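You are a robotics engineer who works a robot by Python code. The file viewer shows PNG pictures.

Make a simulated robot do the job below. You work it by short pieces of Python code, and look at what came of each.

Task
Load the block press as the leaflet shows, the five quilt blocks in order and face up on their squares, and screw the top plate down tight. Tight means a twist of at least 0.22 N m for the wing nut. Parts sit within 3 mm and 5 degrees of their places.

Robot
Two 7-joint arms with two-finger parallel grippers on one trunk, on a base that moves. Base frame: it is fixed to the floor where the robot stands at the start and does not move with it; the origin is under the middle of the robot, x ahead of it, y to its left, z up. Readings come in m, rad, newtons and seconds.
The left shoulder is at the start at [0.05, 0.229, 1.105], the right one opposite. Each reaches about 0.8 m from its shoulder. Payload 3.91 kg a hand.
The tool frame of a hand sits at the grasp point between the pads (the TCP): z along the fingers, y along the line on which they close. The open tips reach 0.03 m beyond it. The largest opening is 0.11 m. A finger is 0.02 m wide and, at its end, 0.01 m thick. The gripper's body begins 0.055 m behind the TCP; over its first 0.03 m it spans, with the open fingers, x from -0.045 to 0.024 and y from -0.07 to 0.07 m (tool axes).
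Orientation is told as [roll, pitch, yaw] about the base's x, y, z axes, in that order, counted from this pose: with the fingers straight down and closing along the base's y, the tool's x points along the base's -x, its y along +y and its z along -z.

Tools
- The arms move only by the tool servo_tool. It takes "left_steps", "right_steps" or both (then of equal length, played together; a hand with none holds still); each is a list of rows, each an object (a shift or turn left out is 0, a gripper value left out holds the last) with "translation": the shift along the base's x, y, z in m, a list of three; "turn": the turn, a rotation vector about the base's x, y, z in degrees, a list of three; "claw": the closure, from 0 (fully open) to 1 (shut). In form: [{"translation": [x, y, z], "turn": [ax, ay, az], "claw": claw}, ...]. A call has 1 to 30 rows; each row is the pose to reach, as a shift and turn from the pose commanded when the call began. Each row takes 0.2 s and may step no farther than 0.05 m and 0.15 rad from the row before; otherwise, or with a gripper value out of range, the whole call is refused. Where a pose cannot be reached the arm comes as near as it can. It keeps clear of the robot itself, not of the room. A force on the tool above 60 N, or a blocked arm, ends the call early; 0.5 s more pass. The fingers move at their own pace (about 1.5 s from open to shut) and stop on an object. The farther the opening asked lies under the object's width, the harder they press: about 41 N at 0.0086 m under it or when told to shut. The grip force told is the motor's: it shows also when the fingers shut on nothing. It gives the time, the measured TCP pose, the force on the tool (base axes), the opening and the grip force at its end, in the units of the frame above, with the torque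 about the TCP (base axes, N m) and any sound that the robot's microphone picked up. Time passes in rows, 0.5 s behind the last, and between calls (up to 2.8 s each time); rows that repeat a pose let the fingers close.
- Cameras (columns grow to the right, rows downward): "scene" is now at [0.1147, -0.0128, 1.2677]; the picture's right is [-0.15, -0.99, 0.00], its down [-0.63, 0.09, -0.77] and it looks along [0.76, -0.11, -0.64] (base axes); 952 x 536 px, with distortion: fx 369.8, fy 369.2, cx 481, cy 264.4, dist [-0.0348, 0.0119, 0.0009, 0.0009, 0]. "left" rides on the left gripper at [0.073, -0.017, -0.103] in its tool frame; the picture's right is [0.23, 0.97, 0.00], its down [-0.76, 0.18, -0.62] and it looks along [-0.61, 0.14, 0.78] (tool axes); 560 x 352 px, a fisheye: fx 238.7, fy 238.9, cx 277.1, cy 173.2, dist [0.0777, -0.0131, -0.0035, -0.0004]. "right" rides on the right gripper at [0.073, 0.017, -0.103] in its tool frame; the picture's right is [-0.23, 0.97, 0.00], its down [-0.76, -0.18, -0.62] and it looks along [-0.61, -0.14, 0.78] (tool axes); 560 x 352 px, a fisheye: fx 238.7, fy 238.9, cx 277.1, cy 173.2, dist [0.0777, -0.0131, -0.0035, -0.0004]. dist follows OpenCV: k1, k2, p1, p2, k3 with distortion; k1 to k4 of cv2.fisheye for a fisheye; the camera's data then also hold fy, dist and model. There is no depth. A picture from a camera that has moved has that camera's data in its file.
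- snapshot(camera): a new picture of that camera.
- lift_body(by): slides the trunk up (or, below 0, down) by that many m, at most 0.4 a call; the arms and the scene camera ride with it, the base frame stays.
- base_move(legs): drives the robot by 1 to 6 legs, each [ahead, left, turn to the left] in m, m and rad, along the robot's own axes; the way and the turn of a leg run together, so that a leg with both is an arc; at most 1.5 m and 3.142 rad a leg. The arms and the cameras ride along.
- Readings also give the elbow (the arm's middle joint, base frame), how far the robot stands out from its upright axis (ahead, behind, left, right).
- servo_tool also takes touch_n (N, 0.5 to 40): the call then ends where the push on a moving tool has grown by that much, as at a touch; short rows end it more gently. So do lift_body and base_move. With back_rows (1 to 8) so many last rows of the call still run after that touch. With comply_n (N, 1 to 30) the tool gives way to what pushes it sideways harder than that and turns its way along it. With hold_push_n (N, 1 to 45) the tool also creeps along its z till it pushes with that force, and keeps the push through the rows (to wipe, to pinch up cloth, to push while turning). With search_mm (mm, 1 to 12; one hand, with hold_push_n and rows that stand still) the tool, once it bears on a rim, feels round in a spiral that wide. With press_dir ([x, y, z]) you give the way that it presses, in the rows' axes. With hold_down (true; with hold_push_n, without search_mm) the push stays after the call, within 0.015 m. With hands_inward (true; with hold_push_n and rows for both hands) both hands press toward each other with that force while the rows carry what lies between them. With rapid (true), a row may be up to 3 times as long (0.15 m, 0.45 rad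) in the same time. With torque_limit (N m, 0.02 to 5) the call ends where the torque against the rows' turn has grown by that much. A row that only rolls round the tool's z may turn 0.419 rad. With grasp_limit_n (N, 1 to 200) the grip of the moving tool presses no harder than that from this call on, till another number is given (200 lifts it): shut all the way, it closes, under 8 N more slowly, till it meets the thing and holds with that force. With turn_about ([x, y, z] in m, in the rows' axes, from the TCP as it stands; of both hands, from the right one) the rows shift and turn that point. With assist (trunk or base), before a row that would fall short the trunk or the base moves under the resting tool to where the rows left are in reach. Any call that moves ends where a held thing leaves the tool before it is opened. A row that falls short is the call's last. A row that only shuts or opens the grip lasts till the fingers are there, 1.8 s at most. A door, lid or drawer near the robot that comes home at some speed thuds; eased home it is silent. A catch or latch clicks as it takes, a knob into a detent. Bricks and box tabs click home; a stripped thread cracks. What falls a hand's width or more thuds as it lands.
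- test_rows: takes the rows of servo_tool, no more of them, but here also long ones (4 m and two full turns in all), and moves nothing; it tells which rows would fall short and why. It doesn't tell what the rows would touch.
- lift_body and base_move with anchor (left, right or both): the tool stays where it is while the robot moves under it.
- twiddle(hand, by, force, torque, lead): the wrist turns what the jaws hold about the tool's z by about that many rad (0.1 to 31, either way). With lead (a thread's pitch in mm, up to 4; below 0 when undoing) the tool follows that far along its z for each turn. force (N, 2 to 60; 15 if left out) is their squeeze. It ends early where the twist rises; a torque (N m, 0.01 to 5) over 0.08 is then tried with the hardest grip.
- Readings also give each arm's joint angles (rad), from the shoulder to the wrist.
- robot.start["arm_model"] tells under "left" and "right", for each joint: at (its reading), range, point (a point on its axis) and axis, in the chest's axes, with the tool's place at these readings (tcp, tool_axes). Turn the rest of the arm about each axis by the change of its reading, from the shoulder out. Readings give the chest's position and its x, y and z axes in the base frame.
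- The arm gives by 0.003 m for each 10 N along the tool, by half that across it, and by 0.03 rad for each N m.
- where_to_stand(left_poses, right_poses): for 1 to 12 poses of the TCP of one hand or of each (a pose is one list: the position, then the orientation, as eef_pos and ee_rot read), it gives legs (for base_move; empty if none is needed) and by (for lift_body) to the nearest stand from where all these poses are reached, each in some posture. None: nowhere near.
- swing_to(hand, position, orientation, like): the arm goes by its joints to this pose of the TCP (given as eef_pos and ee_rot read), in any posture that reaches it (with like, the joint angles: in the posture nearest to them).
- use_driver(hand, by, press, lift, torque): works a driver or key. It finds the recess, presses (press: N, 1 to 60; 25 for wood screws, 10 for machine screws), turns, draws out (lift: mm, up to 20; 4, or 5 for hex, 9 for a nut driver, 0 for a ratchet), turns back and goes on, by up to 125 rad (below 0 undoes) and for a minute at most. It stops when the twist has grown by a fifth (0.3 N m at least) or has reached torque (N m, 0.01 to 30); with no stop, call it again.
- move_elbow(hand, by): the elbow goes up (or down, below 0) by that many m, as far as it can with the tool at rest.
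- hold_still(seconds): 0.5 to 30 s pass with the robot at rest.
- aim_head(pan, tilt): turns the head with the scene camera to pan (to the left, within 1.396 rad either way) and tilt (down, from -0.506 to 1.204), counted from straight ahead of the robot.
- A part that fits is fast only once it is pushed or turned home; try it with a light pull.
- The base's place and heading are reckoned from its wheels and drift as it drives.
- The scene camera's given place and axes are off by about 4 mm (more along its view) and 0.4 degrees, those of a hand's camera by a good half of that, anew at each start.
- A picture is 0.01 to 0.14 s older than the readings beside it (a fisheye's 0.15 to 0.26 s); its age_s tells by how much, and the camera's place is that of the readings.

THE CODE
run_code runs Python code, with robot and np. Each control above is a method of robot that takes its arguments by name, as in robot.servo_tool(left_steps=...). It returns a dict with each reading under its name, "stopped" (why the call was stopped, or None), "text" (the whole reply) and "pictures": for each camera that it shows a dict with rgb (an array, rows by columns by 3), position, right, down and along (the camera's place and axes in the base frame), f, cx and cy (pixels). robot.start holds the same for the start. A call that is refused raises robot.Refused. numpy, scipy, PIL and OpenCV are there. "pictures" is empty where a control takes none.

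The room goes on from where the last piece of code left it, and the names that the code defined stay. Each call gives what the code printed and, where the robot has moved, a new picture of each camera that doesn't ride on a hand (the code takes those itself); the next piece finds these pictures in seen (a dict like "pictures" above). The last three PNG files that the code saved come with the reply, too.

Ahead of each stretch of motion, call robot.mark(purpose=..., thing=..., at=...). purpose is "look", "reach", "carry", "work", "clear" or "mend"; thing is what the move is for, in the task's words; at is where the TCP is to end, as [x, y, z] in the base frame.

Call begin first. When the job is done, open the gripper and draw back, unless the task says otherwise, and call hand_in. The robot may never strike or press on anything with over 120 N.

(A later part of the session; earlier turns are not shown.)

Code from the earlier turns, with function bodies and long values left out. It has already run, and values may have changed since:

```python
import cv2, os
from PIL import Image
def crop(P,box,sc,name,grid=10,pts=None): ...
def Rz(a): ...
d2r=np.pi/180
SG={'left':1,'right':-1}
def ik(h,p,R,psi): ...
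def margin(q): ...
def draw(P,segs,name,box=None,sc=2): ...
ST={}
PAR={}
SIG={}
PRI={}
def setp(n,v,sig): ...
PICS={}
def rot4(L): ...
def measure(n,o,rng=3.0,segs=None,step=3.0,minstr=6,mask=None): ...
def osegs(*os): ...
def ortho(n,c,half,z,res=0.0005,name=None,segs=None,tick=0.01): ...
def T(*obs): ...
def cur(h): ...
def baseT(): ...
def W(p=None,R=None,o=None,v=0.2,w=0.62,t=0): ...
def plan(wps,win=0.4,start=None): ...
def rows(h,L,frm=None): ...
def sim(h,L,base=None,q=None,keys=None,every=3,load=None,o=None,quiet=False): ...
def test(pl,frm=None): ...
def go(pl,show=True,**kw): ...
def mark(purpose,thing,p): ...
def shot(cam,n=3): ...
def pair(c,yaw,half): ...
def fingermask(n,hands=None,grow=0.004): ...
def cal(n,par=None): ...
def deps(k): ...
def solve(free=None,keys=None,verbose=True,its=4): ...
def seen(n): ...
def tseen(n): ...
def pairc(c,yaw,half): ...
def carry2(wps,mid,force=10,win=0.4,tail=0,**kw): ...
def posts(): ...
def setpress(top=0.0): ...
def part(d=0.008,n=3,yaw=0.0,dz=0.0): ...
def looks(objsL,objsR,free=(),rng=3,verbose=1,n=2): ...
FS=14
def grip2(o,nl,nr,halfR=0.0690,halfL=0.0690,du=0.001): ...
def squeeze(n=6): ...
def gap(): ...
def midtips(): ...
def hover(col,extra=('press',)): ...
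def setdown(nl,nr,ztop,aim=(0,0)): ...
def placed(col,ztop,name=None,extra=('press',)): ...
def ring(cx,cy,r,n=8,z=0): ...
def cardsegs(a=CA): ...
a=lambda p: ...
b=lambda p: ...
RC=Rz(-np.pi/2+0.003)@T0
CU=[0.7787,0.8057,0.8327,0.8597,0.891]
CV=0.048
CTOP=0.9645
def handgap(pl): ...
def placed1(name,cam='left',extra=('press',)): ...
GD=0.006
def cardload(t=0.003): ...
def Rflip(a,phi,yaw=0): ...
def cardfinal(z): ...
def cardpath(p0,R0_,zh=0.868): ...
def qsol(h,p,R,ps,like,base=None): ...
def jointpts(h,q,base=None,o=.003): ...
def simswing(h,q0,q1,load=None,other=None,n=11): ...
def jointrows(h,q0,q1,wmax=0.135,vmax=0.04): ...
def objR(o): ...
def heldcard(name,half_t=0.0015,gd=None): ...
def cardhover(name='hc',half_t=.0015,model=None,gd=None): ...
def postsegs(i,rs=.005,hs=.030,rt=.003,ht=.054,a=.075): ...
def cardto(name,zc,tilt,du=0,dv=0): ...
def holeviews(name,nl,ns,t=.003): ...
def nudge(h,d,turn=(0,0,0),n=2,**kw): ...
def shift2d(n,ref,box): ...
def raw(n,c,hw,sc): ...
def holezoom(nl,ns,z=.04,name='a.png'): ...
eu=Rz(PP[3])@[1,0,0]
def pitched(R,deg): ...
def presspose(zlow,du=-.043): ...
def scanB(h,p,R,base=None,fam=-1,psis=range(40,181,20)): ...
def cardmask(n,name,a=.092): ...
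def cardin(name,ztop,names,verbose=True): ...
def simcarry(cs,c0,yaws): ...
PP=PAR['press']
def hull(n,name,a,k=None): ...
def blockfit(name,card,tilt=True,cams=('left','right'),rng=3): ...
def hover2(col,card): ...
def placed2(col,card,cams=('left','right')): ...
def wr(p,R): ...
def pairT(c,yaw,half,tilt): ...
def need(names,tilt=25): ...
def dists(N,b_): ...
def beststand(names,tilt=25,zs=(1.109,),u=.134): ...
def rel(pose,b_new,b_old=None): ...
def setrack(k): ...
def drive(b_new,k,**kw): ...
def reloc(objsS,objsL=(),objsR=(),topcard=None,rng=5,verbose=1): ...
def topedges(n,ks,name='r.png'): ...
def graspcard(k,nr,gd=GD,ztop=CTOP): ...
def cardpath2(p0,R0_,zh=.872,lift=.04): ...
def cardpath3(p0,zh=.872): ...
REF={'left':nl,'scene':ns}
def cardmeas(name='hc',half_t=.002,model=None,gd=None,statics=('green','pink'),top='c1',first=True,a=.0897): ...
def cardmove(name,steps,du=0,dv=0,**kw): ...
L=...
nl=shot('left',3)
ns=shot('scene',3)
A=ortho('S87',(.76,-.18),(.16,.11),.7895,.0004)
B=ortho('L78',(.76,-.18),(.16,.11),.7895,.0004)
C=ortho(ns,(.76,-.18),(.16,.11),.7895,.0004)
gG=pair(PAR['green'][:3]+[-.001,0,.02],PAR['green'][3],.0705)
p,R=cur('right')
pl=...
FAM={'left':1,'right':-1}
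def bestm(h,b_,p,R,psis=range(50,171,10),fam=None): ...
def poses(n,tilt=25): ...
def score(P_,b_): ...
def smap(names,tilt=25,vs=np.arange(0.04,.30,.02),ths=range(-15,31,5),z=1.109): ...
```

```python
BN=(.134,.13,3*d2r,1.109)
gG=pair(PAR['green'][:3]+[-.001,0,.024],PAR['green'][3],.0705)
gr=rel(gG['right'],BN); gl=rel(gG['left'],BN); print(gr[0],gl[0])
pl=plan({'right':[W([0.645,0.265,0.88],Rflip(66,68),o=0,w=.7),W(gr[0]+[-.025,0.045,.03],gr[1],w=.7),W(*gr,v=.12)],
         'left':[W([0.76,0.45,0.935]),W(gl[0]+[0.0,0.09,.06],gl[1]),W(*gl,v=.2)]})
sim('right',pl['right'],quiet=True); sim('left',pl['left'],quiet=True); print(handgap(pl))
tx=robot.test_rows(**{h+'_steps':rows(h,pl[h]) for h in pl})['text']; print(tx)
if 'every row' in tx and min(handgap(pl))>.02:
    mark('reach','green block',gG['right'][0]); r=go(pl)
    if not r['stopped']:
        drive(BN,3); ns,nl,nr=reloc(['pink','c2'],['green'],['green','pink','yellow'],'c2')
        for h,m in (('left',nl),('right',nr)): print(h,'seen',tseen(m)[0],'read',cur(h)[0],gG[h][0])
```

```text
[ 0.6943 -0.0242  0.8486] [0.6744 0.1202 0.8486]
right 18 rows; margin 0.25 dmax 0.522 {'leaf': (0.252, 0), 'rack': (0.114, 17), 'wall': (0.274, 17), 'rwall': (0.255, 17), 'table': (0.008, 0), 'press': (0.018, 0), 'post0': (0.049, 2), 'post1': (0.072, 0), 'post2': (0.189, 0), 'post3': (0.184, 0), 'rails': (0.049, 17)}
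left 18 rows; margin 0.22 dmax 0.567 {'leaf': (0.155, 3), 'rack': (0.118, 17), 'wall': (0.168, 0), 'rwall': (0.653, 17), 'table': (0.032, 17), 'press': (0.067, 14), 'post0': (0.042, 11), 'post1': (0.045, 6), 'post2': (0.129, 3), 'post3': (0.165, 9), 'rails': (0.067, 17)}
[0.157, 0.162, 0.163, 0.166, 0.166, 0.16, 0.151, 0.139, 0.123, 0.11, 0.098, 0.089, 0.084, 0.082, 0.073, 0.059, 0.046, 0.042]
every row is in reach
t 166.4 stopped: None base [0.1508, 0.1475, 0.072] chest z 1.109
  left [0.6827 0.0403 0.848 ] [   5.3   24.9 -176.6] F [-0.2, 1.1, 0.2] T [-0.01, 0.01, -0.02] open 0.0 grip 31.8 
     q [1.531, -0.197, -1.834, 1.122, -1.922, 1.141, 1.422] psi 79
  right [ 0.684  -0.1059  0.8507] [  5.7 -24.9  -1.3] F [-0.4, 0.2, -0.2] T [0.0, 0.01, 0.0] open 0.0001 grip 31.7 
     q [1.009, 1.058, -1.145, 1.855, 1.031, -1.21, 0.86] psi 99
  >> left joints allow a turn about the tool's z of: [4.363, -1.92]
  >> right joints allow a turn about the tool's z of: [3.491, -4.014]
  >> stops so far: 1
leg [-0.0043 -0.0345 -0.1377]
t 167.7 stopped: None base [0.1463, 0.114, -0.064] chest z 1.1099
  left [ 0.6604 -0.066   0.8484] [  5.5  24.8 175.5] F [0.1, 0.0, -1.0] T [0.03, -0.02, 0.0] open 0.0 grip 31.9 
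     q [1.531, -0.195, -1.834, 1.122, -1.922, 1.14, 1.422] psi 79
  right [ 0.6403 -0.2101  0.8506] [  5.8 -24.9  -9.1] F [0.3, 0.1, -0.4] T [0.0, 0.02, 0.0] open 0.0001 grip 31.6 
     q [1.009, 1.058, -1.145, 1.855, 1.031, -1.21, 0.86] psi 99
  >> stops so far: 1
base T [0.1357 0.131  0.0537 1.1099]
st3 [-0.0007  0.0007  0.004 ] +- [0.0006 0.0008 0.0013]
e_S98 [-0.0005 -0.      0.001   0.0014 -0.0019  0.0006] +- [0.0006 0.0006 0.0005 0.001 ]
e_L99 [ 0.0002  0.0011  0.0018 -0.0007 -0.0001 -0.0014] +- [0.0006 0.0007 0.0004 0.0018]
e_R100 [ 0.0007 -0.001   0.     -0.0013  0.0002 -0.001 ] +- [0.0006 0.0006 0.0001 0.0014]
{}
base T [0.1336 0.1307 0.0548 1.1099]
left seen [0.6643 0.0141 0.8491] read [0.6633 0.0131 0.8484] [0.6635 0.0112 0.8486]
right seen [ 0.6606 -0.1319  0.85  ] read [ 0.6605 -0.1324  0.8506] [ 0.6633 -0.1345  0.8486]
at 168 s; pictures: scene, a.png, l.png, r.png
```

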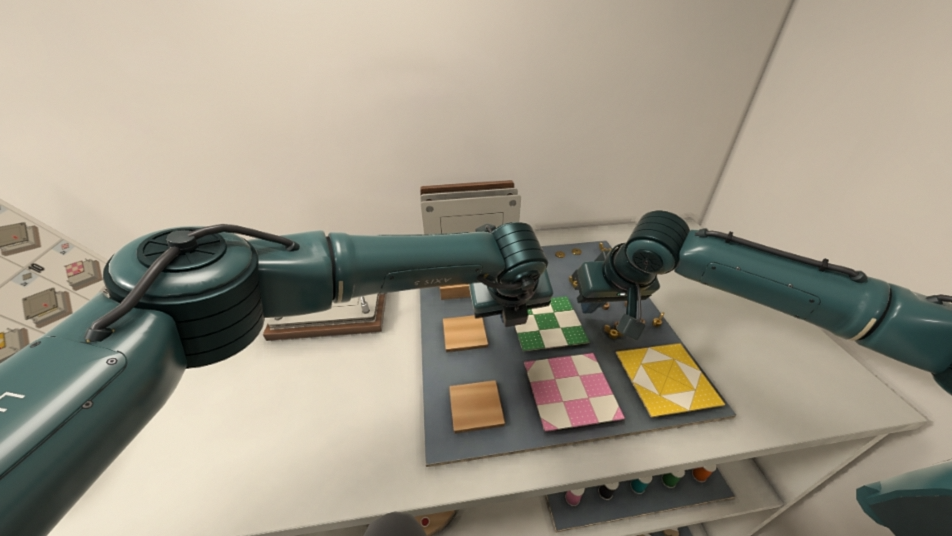

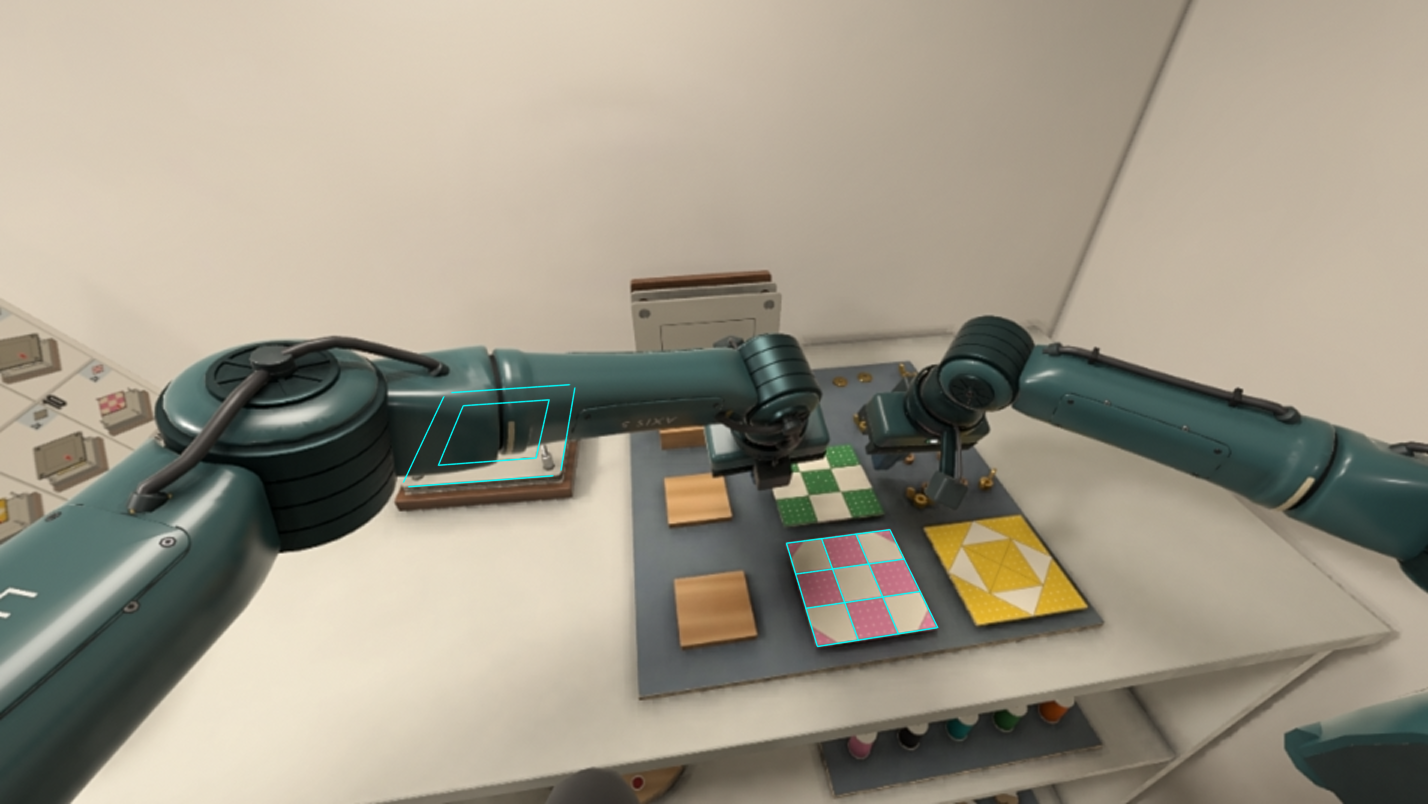

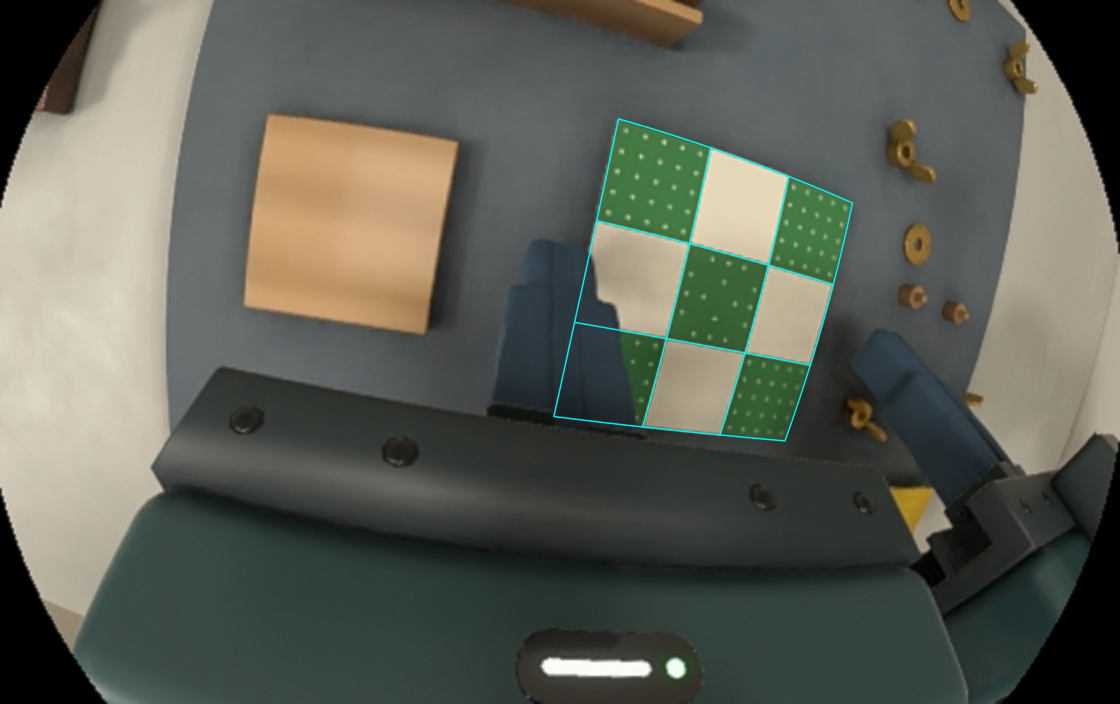

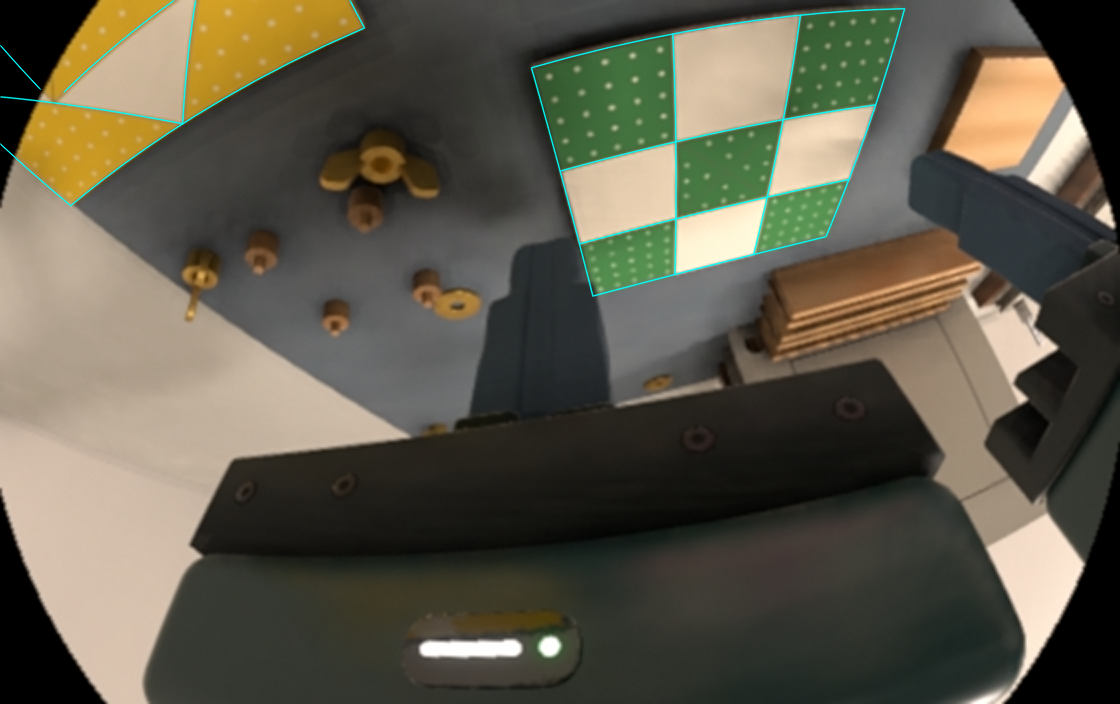

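```python
T((nl,(458.5,121.7)),(nr,(229,151.5)))
A=ortho(nl,(.72,-.19),(.12,.10),.7895,.0004); B=ortho(nr,(.72,-.19),(.12,.10),.7895,.0004); C=ortho('S87',(.72,-.19),(.12,.10),.7895,.0004)
Image.fromarray(np.hstack([A,B,C])).save('a.png')
crop(PICS[nr],(70,50,290,190),6,'r.png'); crop(PICS[ns],(530,230,690,360),7,'b.png')
```

```text
[ 0.7302 -0.1808  0.7868] [array([-2. ,  0.3]), array([-0.7,  2.2])]
at 168 s; pictures: a.png, r.png, b.png
```

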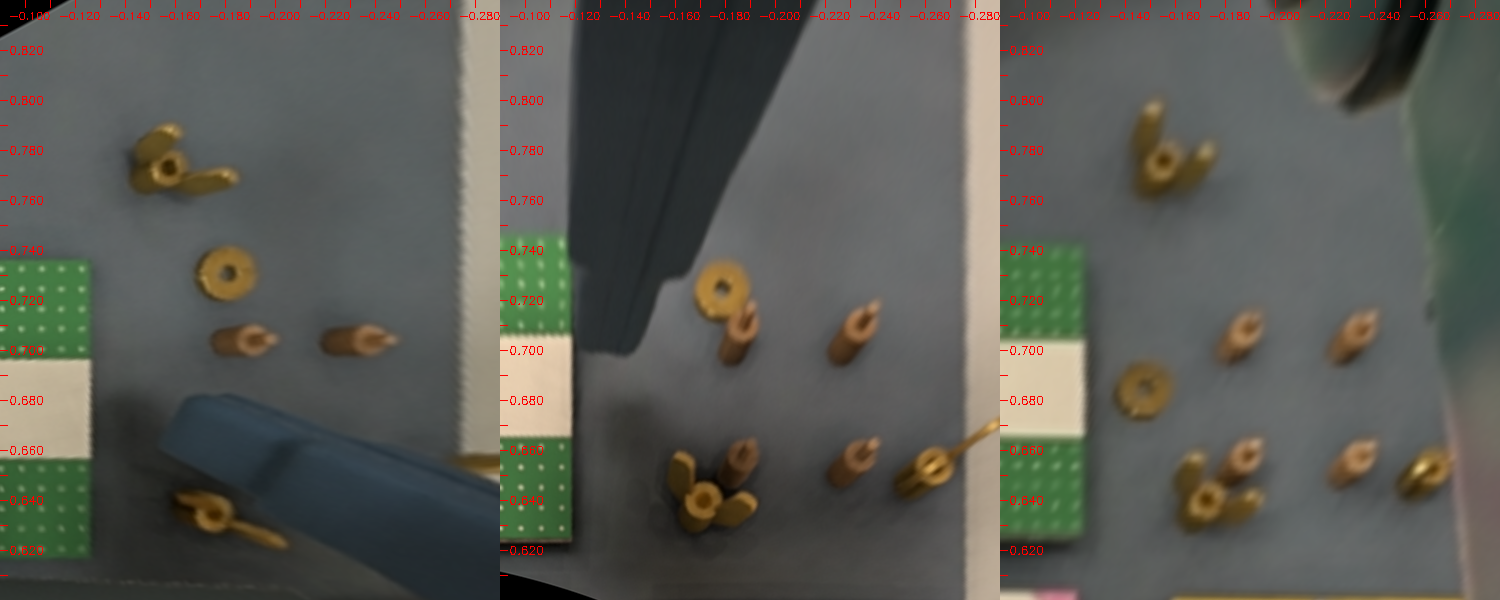

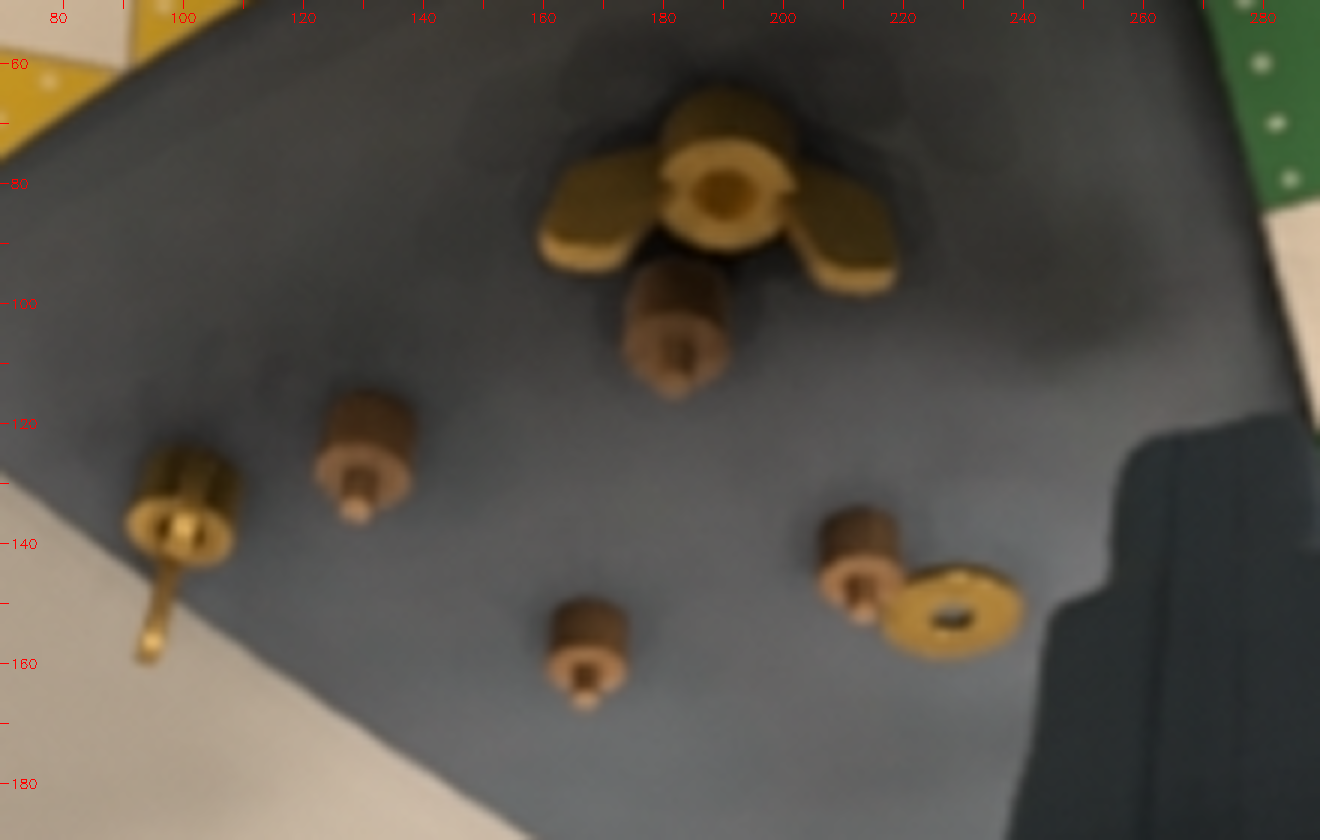

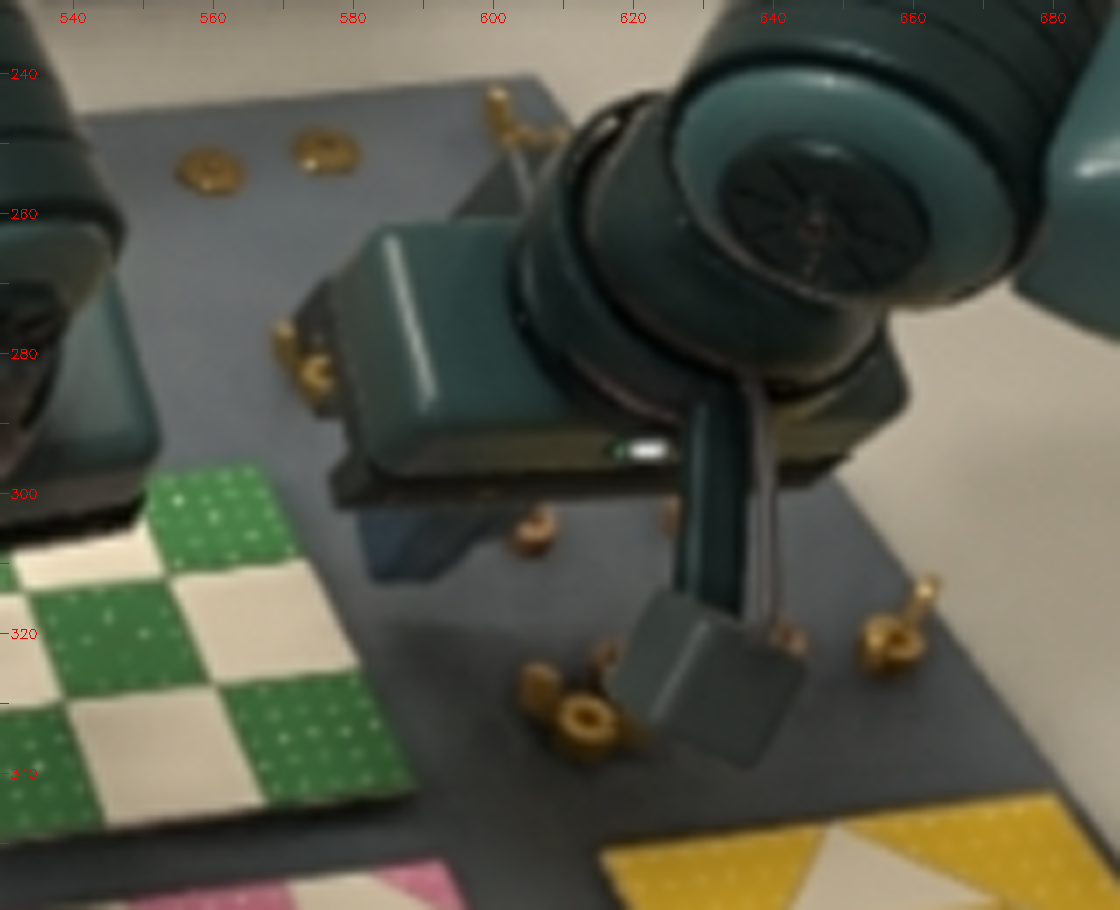

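```python
n1=shot('left',1); n2=shot('right',1); n3=shot('left',1)
for n,m in ((n1,nl),(n2,nr),(n3,nl)): PAR['e_'+n][:]=PAR['e_'+m]
print([(n,PICS[n].get('age_s')) for n in (n1,n2,n3)])
ims=[]
for n in ['S0','S16','S53','S64','L78','S87','L88','R89','L90','S91','S93','L94','L96','S97','L99','R100',n1,n2]:
    if n not in PICS: continue
    im=ortho(n,(.71,-.17),(.06,.05),.7895,.0004,tick=.02); cv2.putText(im,n,(150,290),0,.7,(255,255,0),2); ims.append(im)
while len(ims)%6: ims.append(ims[0]*0)
Image.fromarray(np.vstack([np.hstack(ims[i:i+6]) for i in range(0,len(ims),6)])).save('a.png')
```

```text
[('L101', 0.178), ('R102', 0.244), ('L103', 0.178)]
at 168 s; pictures: a.png
```

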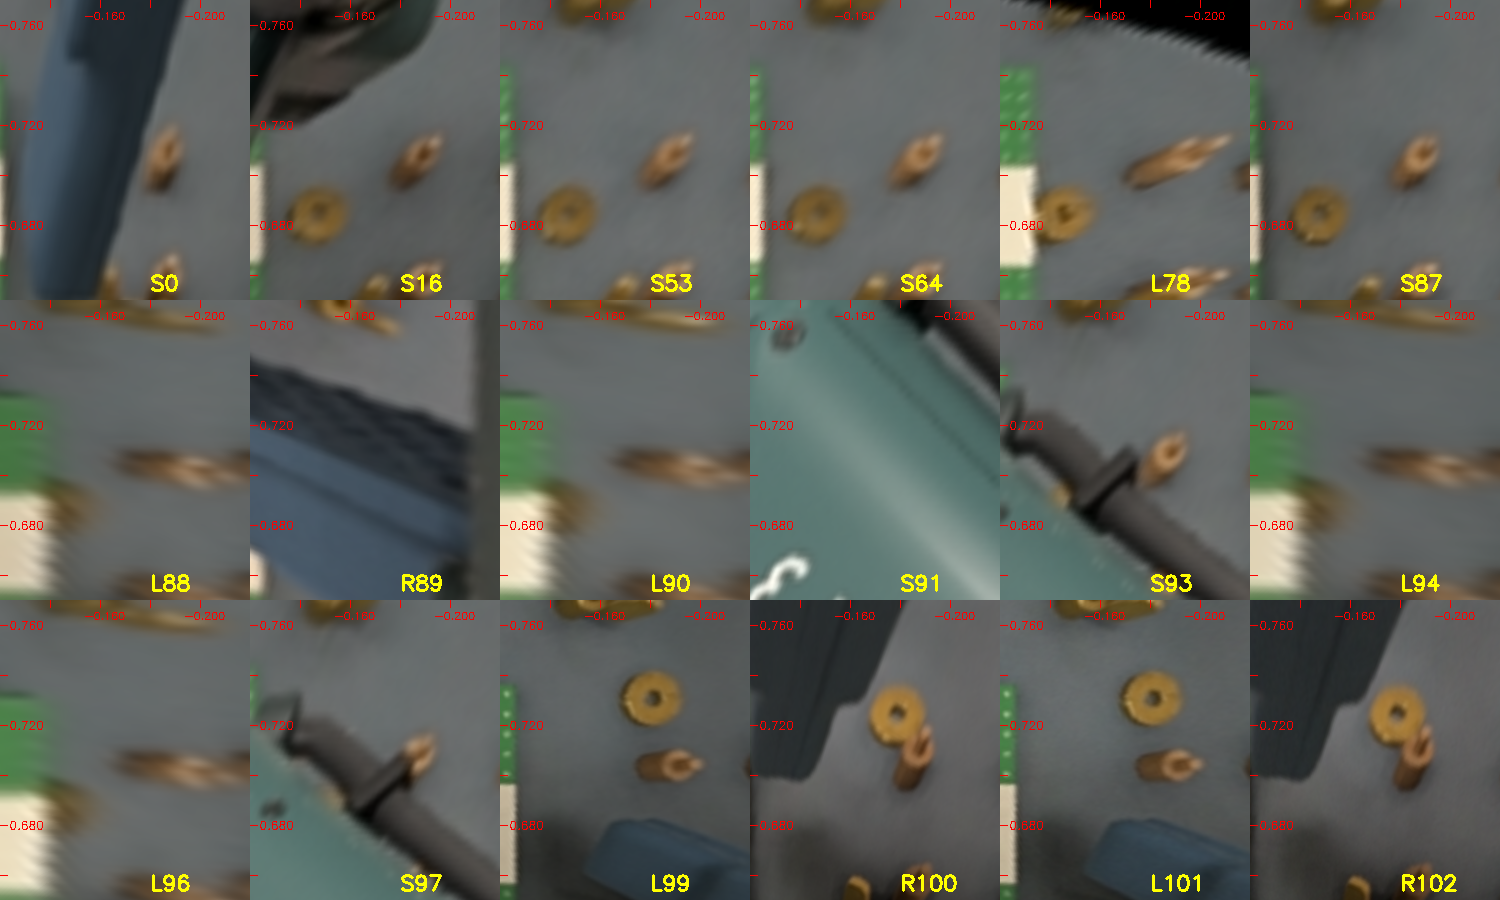

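```python
mark('reach','green block',pair(PAR['green'][:3]+[.001,0,-.0038],0,.0694)['right'][0])
grip2('green',nl,nr,halfR=.0695,halfL=.0695)
print(ST['stopped'])
if not ST['stopped'] and max(abs(ST[h+'_wrist_force'][2]) for h in SG)<4:
    pre_={h:cur(h)[0] for h in SG}
    squeeze(); print({h:(cur(h)[0]-pre_[h]).round(4) for h in SG})
    nl,nr=looks(['green'],['green','yellow'],free=['green'],verbose=1)
    A=ortho(nl,(.76,-.19),(.16,.11),.7895,.0004); B=ortho(nr,(.76,-.19),(.16,.11),.7895,.0004); Image.fromarray(np.hstack([A,B])).save('a.png')
```

```text
gripped at [array([-0.0009, -0.0015, -0.0007]), array([-0.001 ,  0.0007,  0.0016])] [[-0.6, -0.3, -0.3], [-0.5, 0.3, -0.3]]
None
squeeze [[2.3, 12.4, 2.4], [-1.3, -13.5, 0.3]] 0.1346
{'left': array([ 0.0035, -0.0037,  0.0008]), 'right': array([ 0.0011,  0.0027, -0.0005])}
green [ 0.6771 -0.0617  0.7975 -0.0014  1.0015] +- [0.     0.     0.     0.0006]
e_L104 [ 0.0001  0.0018 -0.0006  0.0011  0.0013  0.0064] +- [0.0003 0.0003 0.0004 0.0018]
e_R105 [ 0.0003  0.0003  0.0007 -0.0027  0.0004  0.0083] +- [0.0001 0.0002 0.0001 0.0012]
{}
left seen [0.6671 0.0057 0.8197] read [0.667  0.004  0.8202]
right seen [ 0.6648 -0.1284  0.8215] read [ 0.6653 -0.1306  0.8224]
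at 171 s; pictures: scene, l.png, r.png, a.png
```

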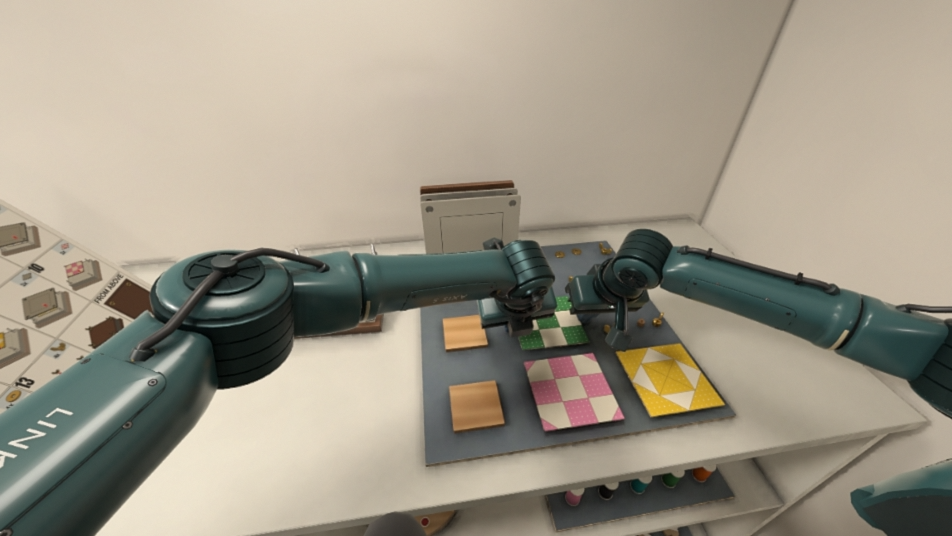

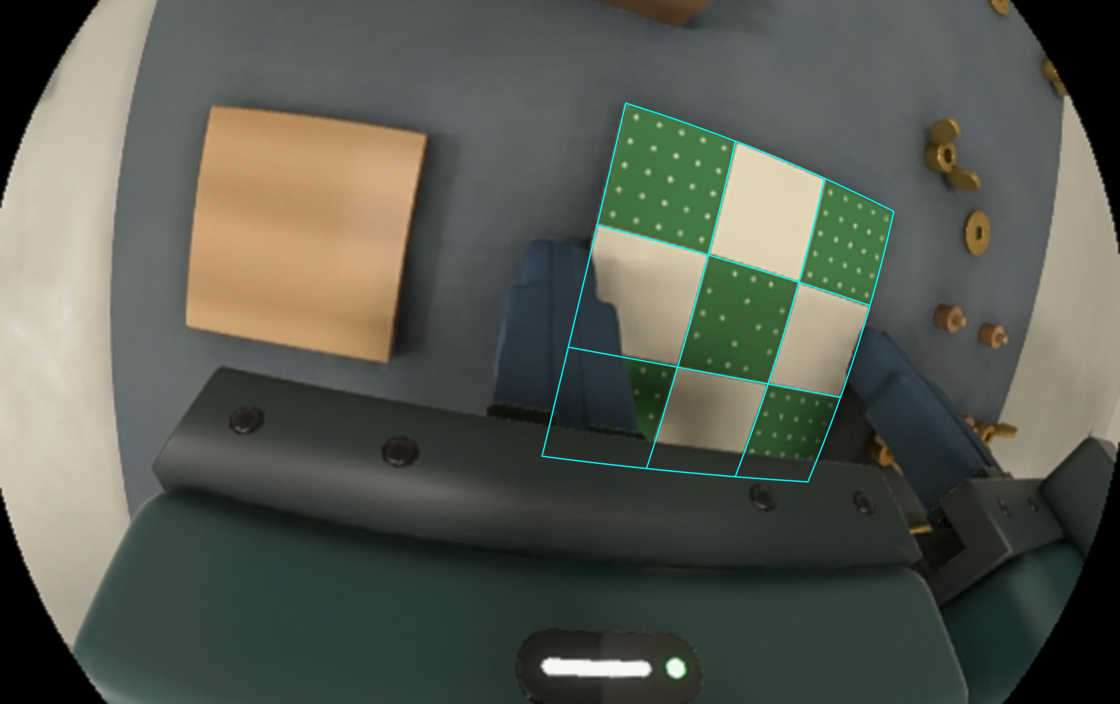

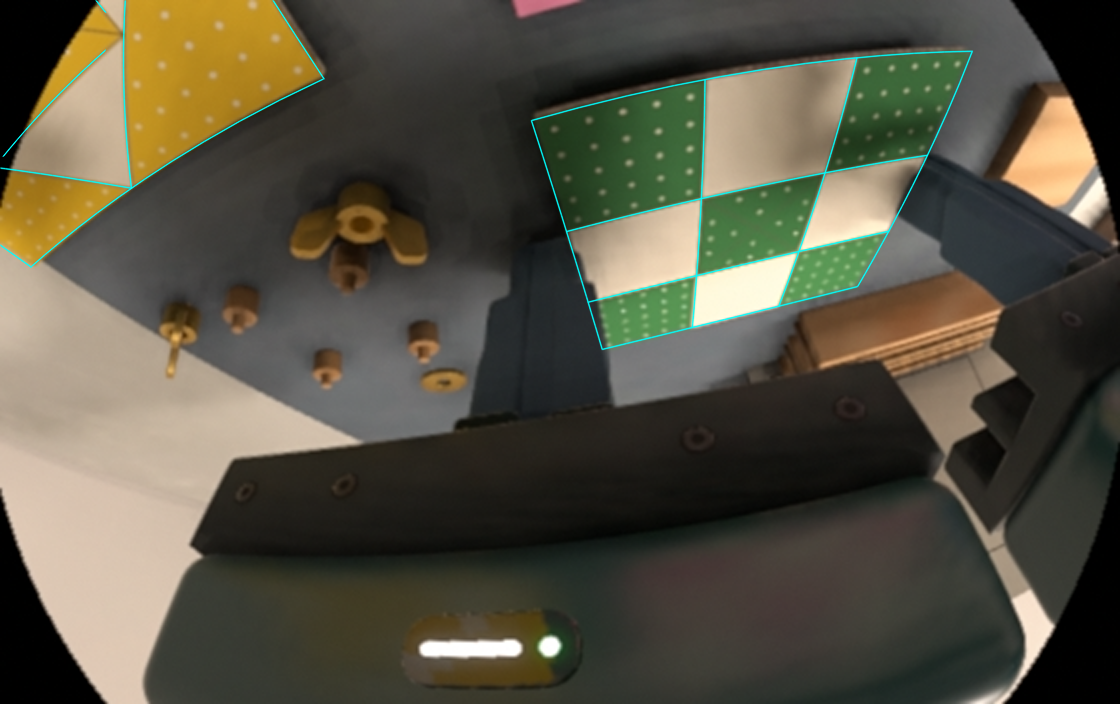

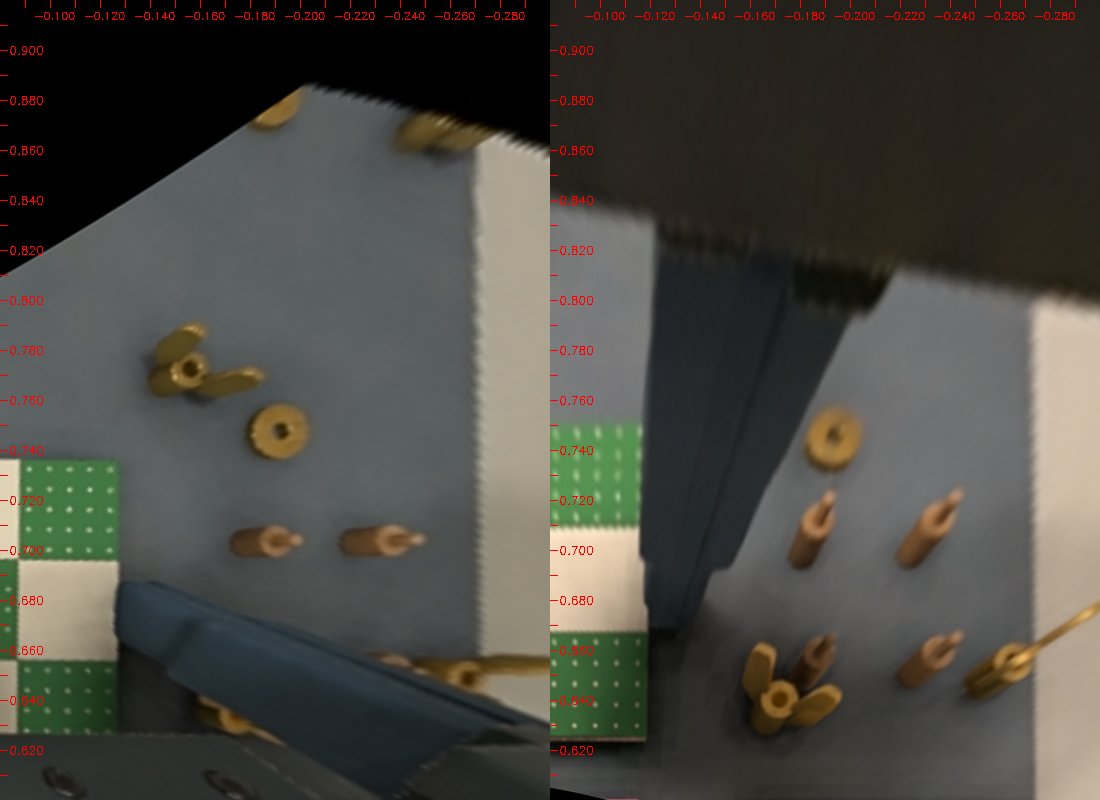

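```python
off=PAR['green'][:3]-midtips(); print(off)
c0=PAR['green'][:3].copy(); dy=PP[3]-PAR['green'][3]; b0=baseT()
mark('carry','green block',cur('right')[0]+[.70,.17,.878]-c0)
r=carry2([(np.array([0,0,.018]),0.,.035),(np.array([.698,.07,.878])-c0,0.,.047)],c0,force=FS)
print(gap())
if not r['stopped'] and .131<gap()<.137:
    drive((.134,.255,b0[2]+dy),4); print(gap())
nl=shot('left',1); draw(cal(nl),[],'l.png',None,2)
```

```text
[-0.0017  0.0017  0.0033]
t 175.4 stopped: None base [0.1463, 0.1138, -0.064] chest z 1.1099
  left [0.6992 0.0525 0.9009] [  4.4  24.8 175.7] F [1.7, 12.8, 0.3] T [0.31, -0.08, 0.09] open 0.0 grip 31.2 
     q [1.642, 0.173, -1.789, 1.426, -1.88, 1.176, 1.328] psi 78
  right [ 0.6816 -0.0801  0.9018] [  4.3 -24.7  -9.6] F [-1.7, -12.6, -0.1] T [-0.31, 0.03, -0.11] open 0.0001 grip 31.8 
     q [1.166, 0.648, -1.148, 1.749, 0.934, -1.515, 1.059] psi 110
  >> left joints allow a turn about the tool's z of: [4.363, -1.745]
  >> right joints allow a turn about the tool's z of: [2.967, -4.189]
  >> stops so far: 1
0.1338
leg [ 0.0069  0.1244 -0.0403]
t 177.3 stopped: None base [0.1662, 0.2329, -0.109] chest z 1.1108
  left [0.7121 0.1527 0.9   ] [  4.4  24.7 173.4] F [1.8, 13.5, -0.6] T [0.25, -0.06, 0.08] open 0.0 grip 32.0 
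     q [1.642, 0.173, -1.789, 1.424, -1.878, 1.178, 1.326] psi 78
  right [0.6902 0.0207 0.9015] [  4.2 -24.8 -12. ] F [-2.3, -13.6, -0.5] T [-0.3, 0.09, -0.13] open 0.0001 grip 31.8 
     q [1.168, 0.646, -1.148, 1.749, 0.932, -1.517, 1.061] psi 110
  >> stops so far: 1
base T [0.1353 0.2543 0.0131 1.1108]
0.1338
at 177 s; pictures: scene, l.png
```

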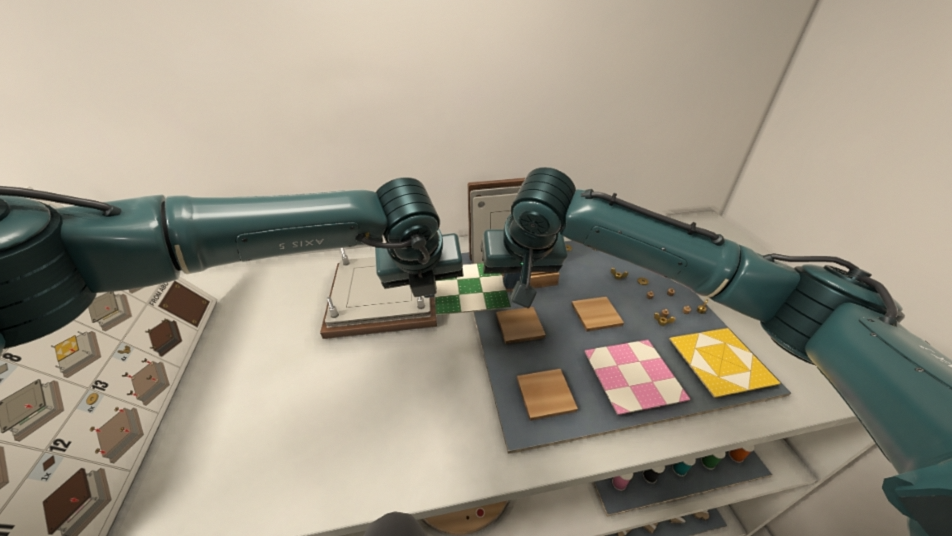

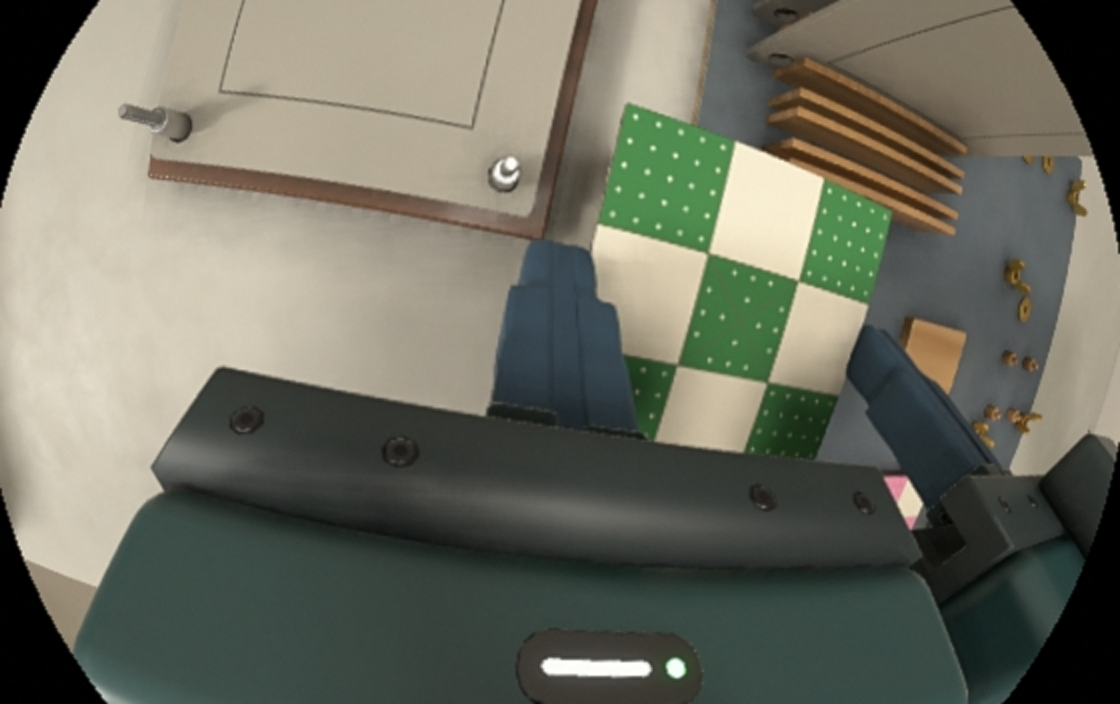

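```python
def relocheld(objsS,card):
    m=midtips()+off; setp('held',[*m,PP[3],1.002,0,0],[.01]*7)
    ns=shot('scene',3); nl=shot('left',3); SIG['e_'+nl][:]=[.001]*3+[.002]*3
    for n in (ns,nl): fingermask(n)
    for it in range(4):
        rg=(5,3,2,1.5)[it]
        for o in objsS: measure(ns,o,rg,mask=PICS[ns]['mask'])
        k=hull(nl,'held',.066); measure(nl,card,rg,mask=k,minstr=4); measure(nl,'rim',rg,mask=hull(nl,card,.091,k),minstr=8)
        solve(['st%d'%CUR,'e_'+ns,'e_'+nl],verbose=it==3)
    print('base T',np.round(baseT(),4))
relocheld(['pink','yellow'],'c2')
m=midtips()+off; print(m)
tg=np.r_[PP[:2]+[.002,.0006],.877]
simcarry([tg,tg-[0,0,.056]],m,[0,0])
mark('carry','green block',cur('right')[0]+tg-m-[0,0,.044])
r=carry2([(tg-m,0.,.047),(tg-m-[0,0,.044],0.,.045)],m,force=FS,tail=2)
print(gap())
nl,nr=hover2('green','c2')
```

```text
st4 [-0.0004  0.0001  0.0057] +- [0.0008 0.001  0.0015]
e_S107 [ 0.0002 -0.0002 -0.     -0.0003 -0.0001 -0.0002] +- [0.0006 0.0006 0.0006 0.001 ]
e_L108 [-0.0004  0.0005  0.0002 -0.0007 -0.     -0.0007] +- [0.0008 0.0008 0.0003 0.0018]
{}
base T [0.1362 0.2538 0.0148 1.1108]
[0.6974 0.1711 0.8769]
left 15 rows; margin 0.58 dmax 0.560 {'leaf': (0.145, 14), 'rack': (0.149, 2), 'wall': (0.136, 11), 'rwall': (0.779, 0), 'table': (0.028, 14), 'press': (0.001, 14), 'post0': (0.021, 2), 'post1': (0.038, 14), 'post2': (0.057, 12), 'post3': (0.124, 7), 'rails': (0.143, 0)}
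right 15 rows; margin 0.37 dmax 0.585 {'leaf': (0.344, 14), 'rack': (0.068, 9), 'wall': (0.166, 14), 'rwall': (0.39, 0), 'table': (0.029, 14), 'press': (0.002, 14), 'post0': (0.039, 14), 'post1': (0.099, 14), 'post2': (0.136, 14), 'post3': (0.057, 12), 'rails': (0.071, 2)}
t 183.5 stopped: None base [0.1662, 0.2333, -0.109] chest z 1.1108
  left [0.8486 0.2902 0.8571] [  4.3  24.8 173.5] F [2.8, 14.1, -1.1] T [0.27, -0.08, 0.16] open 0.0 grip 32.1 
     q [1.501, 0.316, -1.738, 0.977, -1.754, 0.995, 0.728] psi 82
  right [0.8282 0.1585 0.857 ] [  4.1 -24.7 -12. ] F [-2.1, -14.4, -0.3] T [-0.31, 0.06, -0.09] open 0.0001 grip 32.0 
     q [1.288, -0.056, -1.196, 0.714, 0.822, -1.251, 0.834] psi 116
  >> left_mean force: [2.71, 13.97, -0.15]
  >> right_mean force: [-2.19, -13.15, -0.15]
  >> left joints allow a turn about the tool's z of: [3.665, -2.269]
  >> right joints allow a turn about the tool's z of: [2.269, -3.84]
  >> stops so far: 1
0.1333
held [ 0.8181  0.3221  0.8342 -0.0291  1.0016  0.003   0.0047] +- [0.0002 0.0001 0.0002 0.0016]
e_L109 [ 0.0016  0.0003 -0.0004 -0.0013  0.0005 -0.0026] +- [0.0003 0.0003 0.0003 0.0015]
e_R110 [ 0.     -0.0011  0.0009  0.0006  0.     -0.0007] +- [0.0002 0.0003 0.0002 0.0015]
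{'R110/rim': (7, 0.9)}
held - press : mm [ 3.8 -0.9 36.5] deg 0.69
held - c2 : mm [ 4.5 -1.9 22.4] deg 0.71
lowest tips [np.float64(0.8244), np.float64(0.8253)]
at 184 s; pictures: scene, l.png, r.png
```

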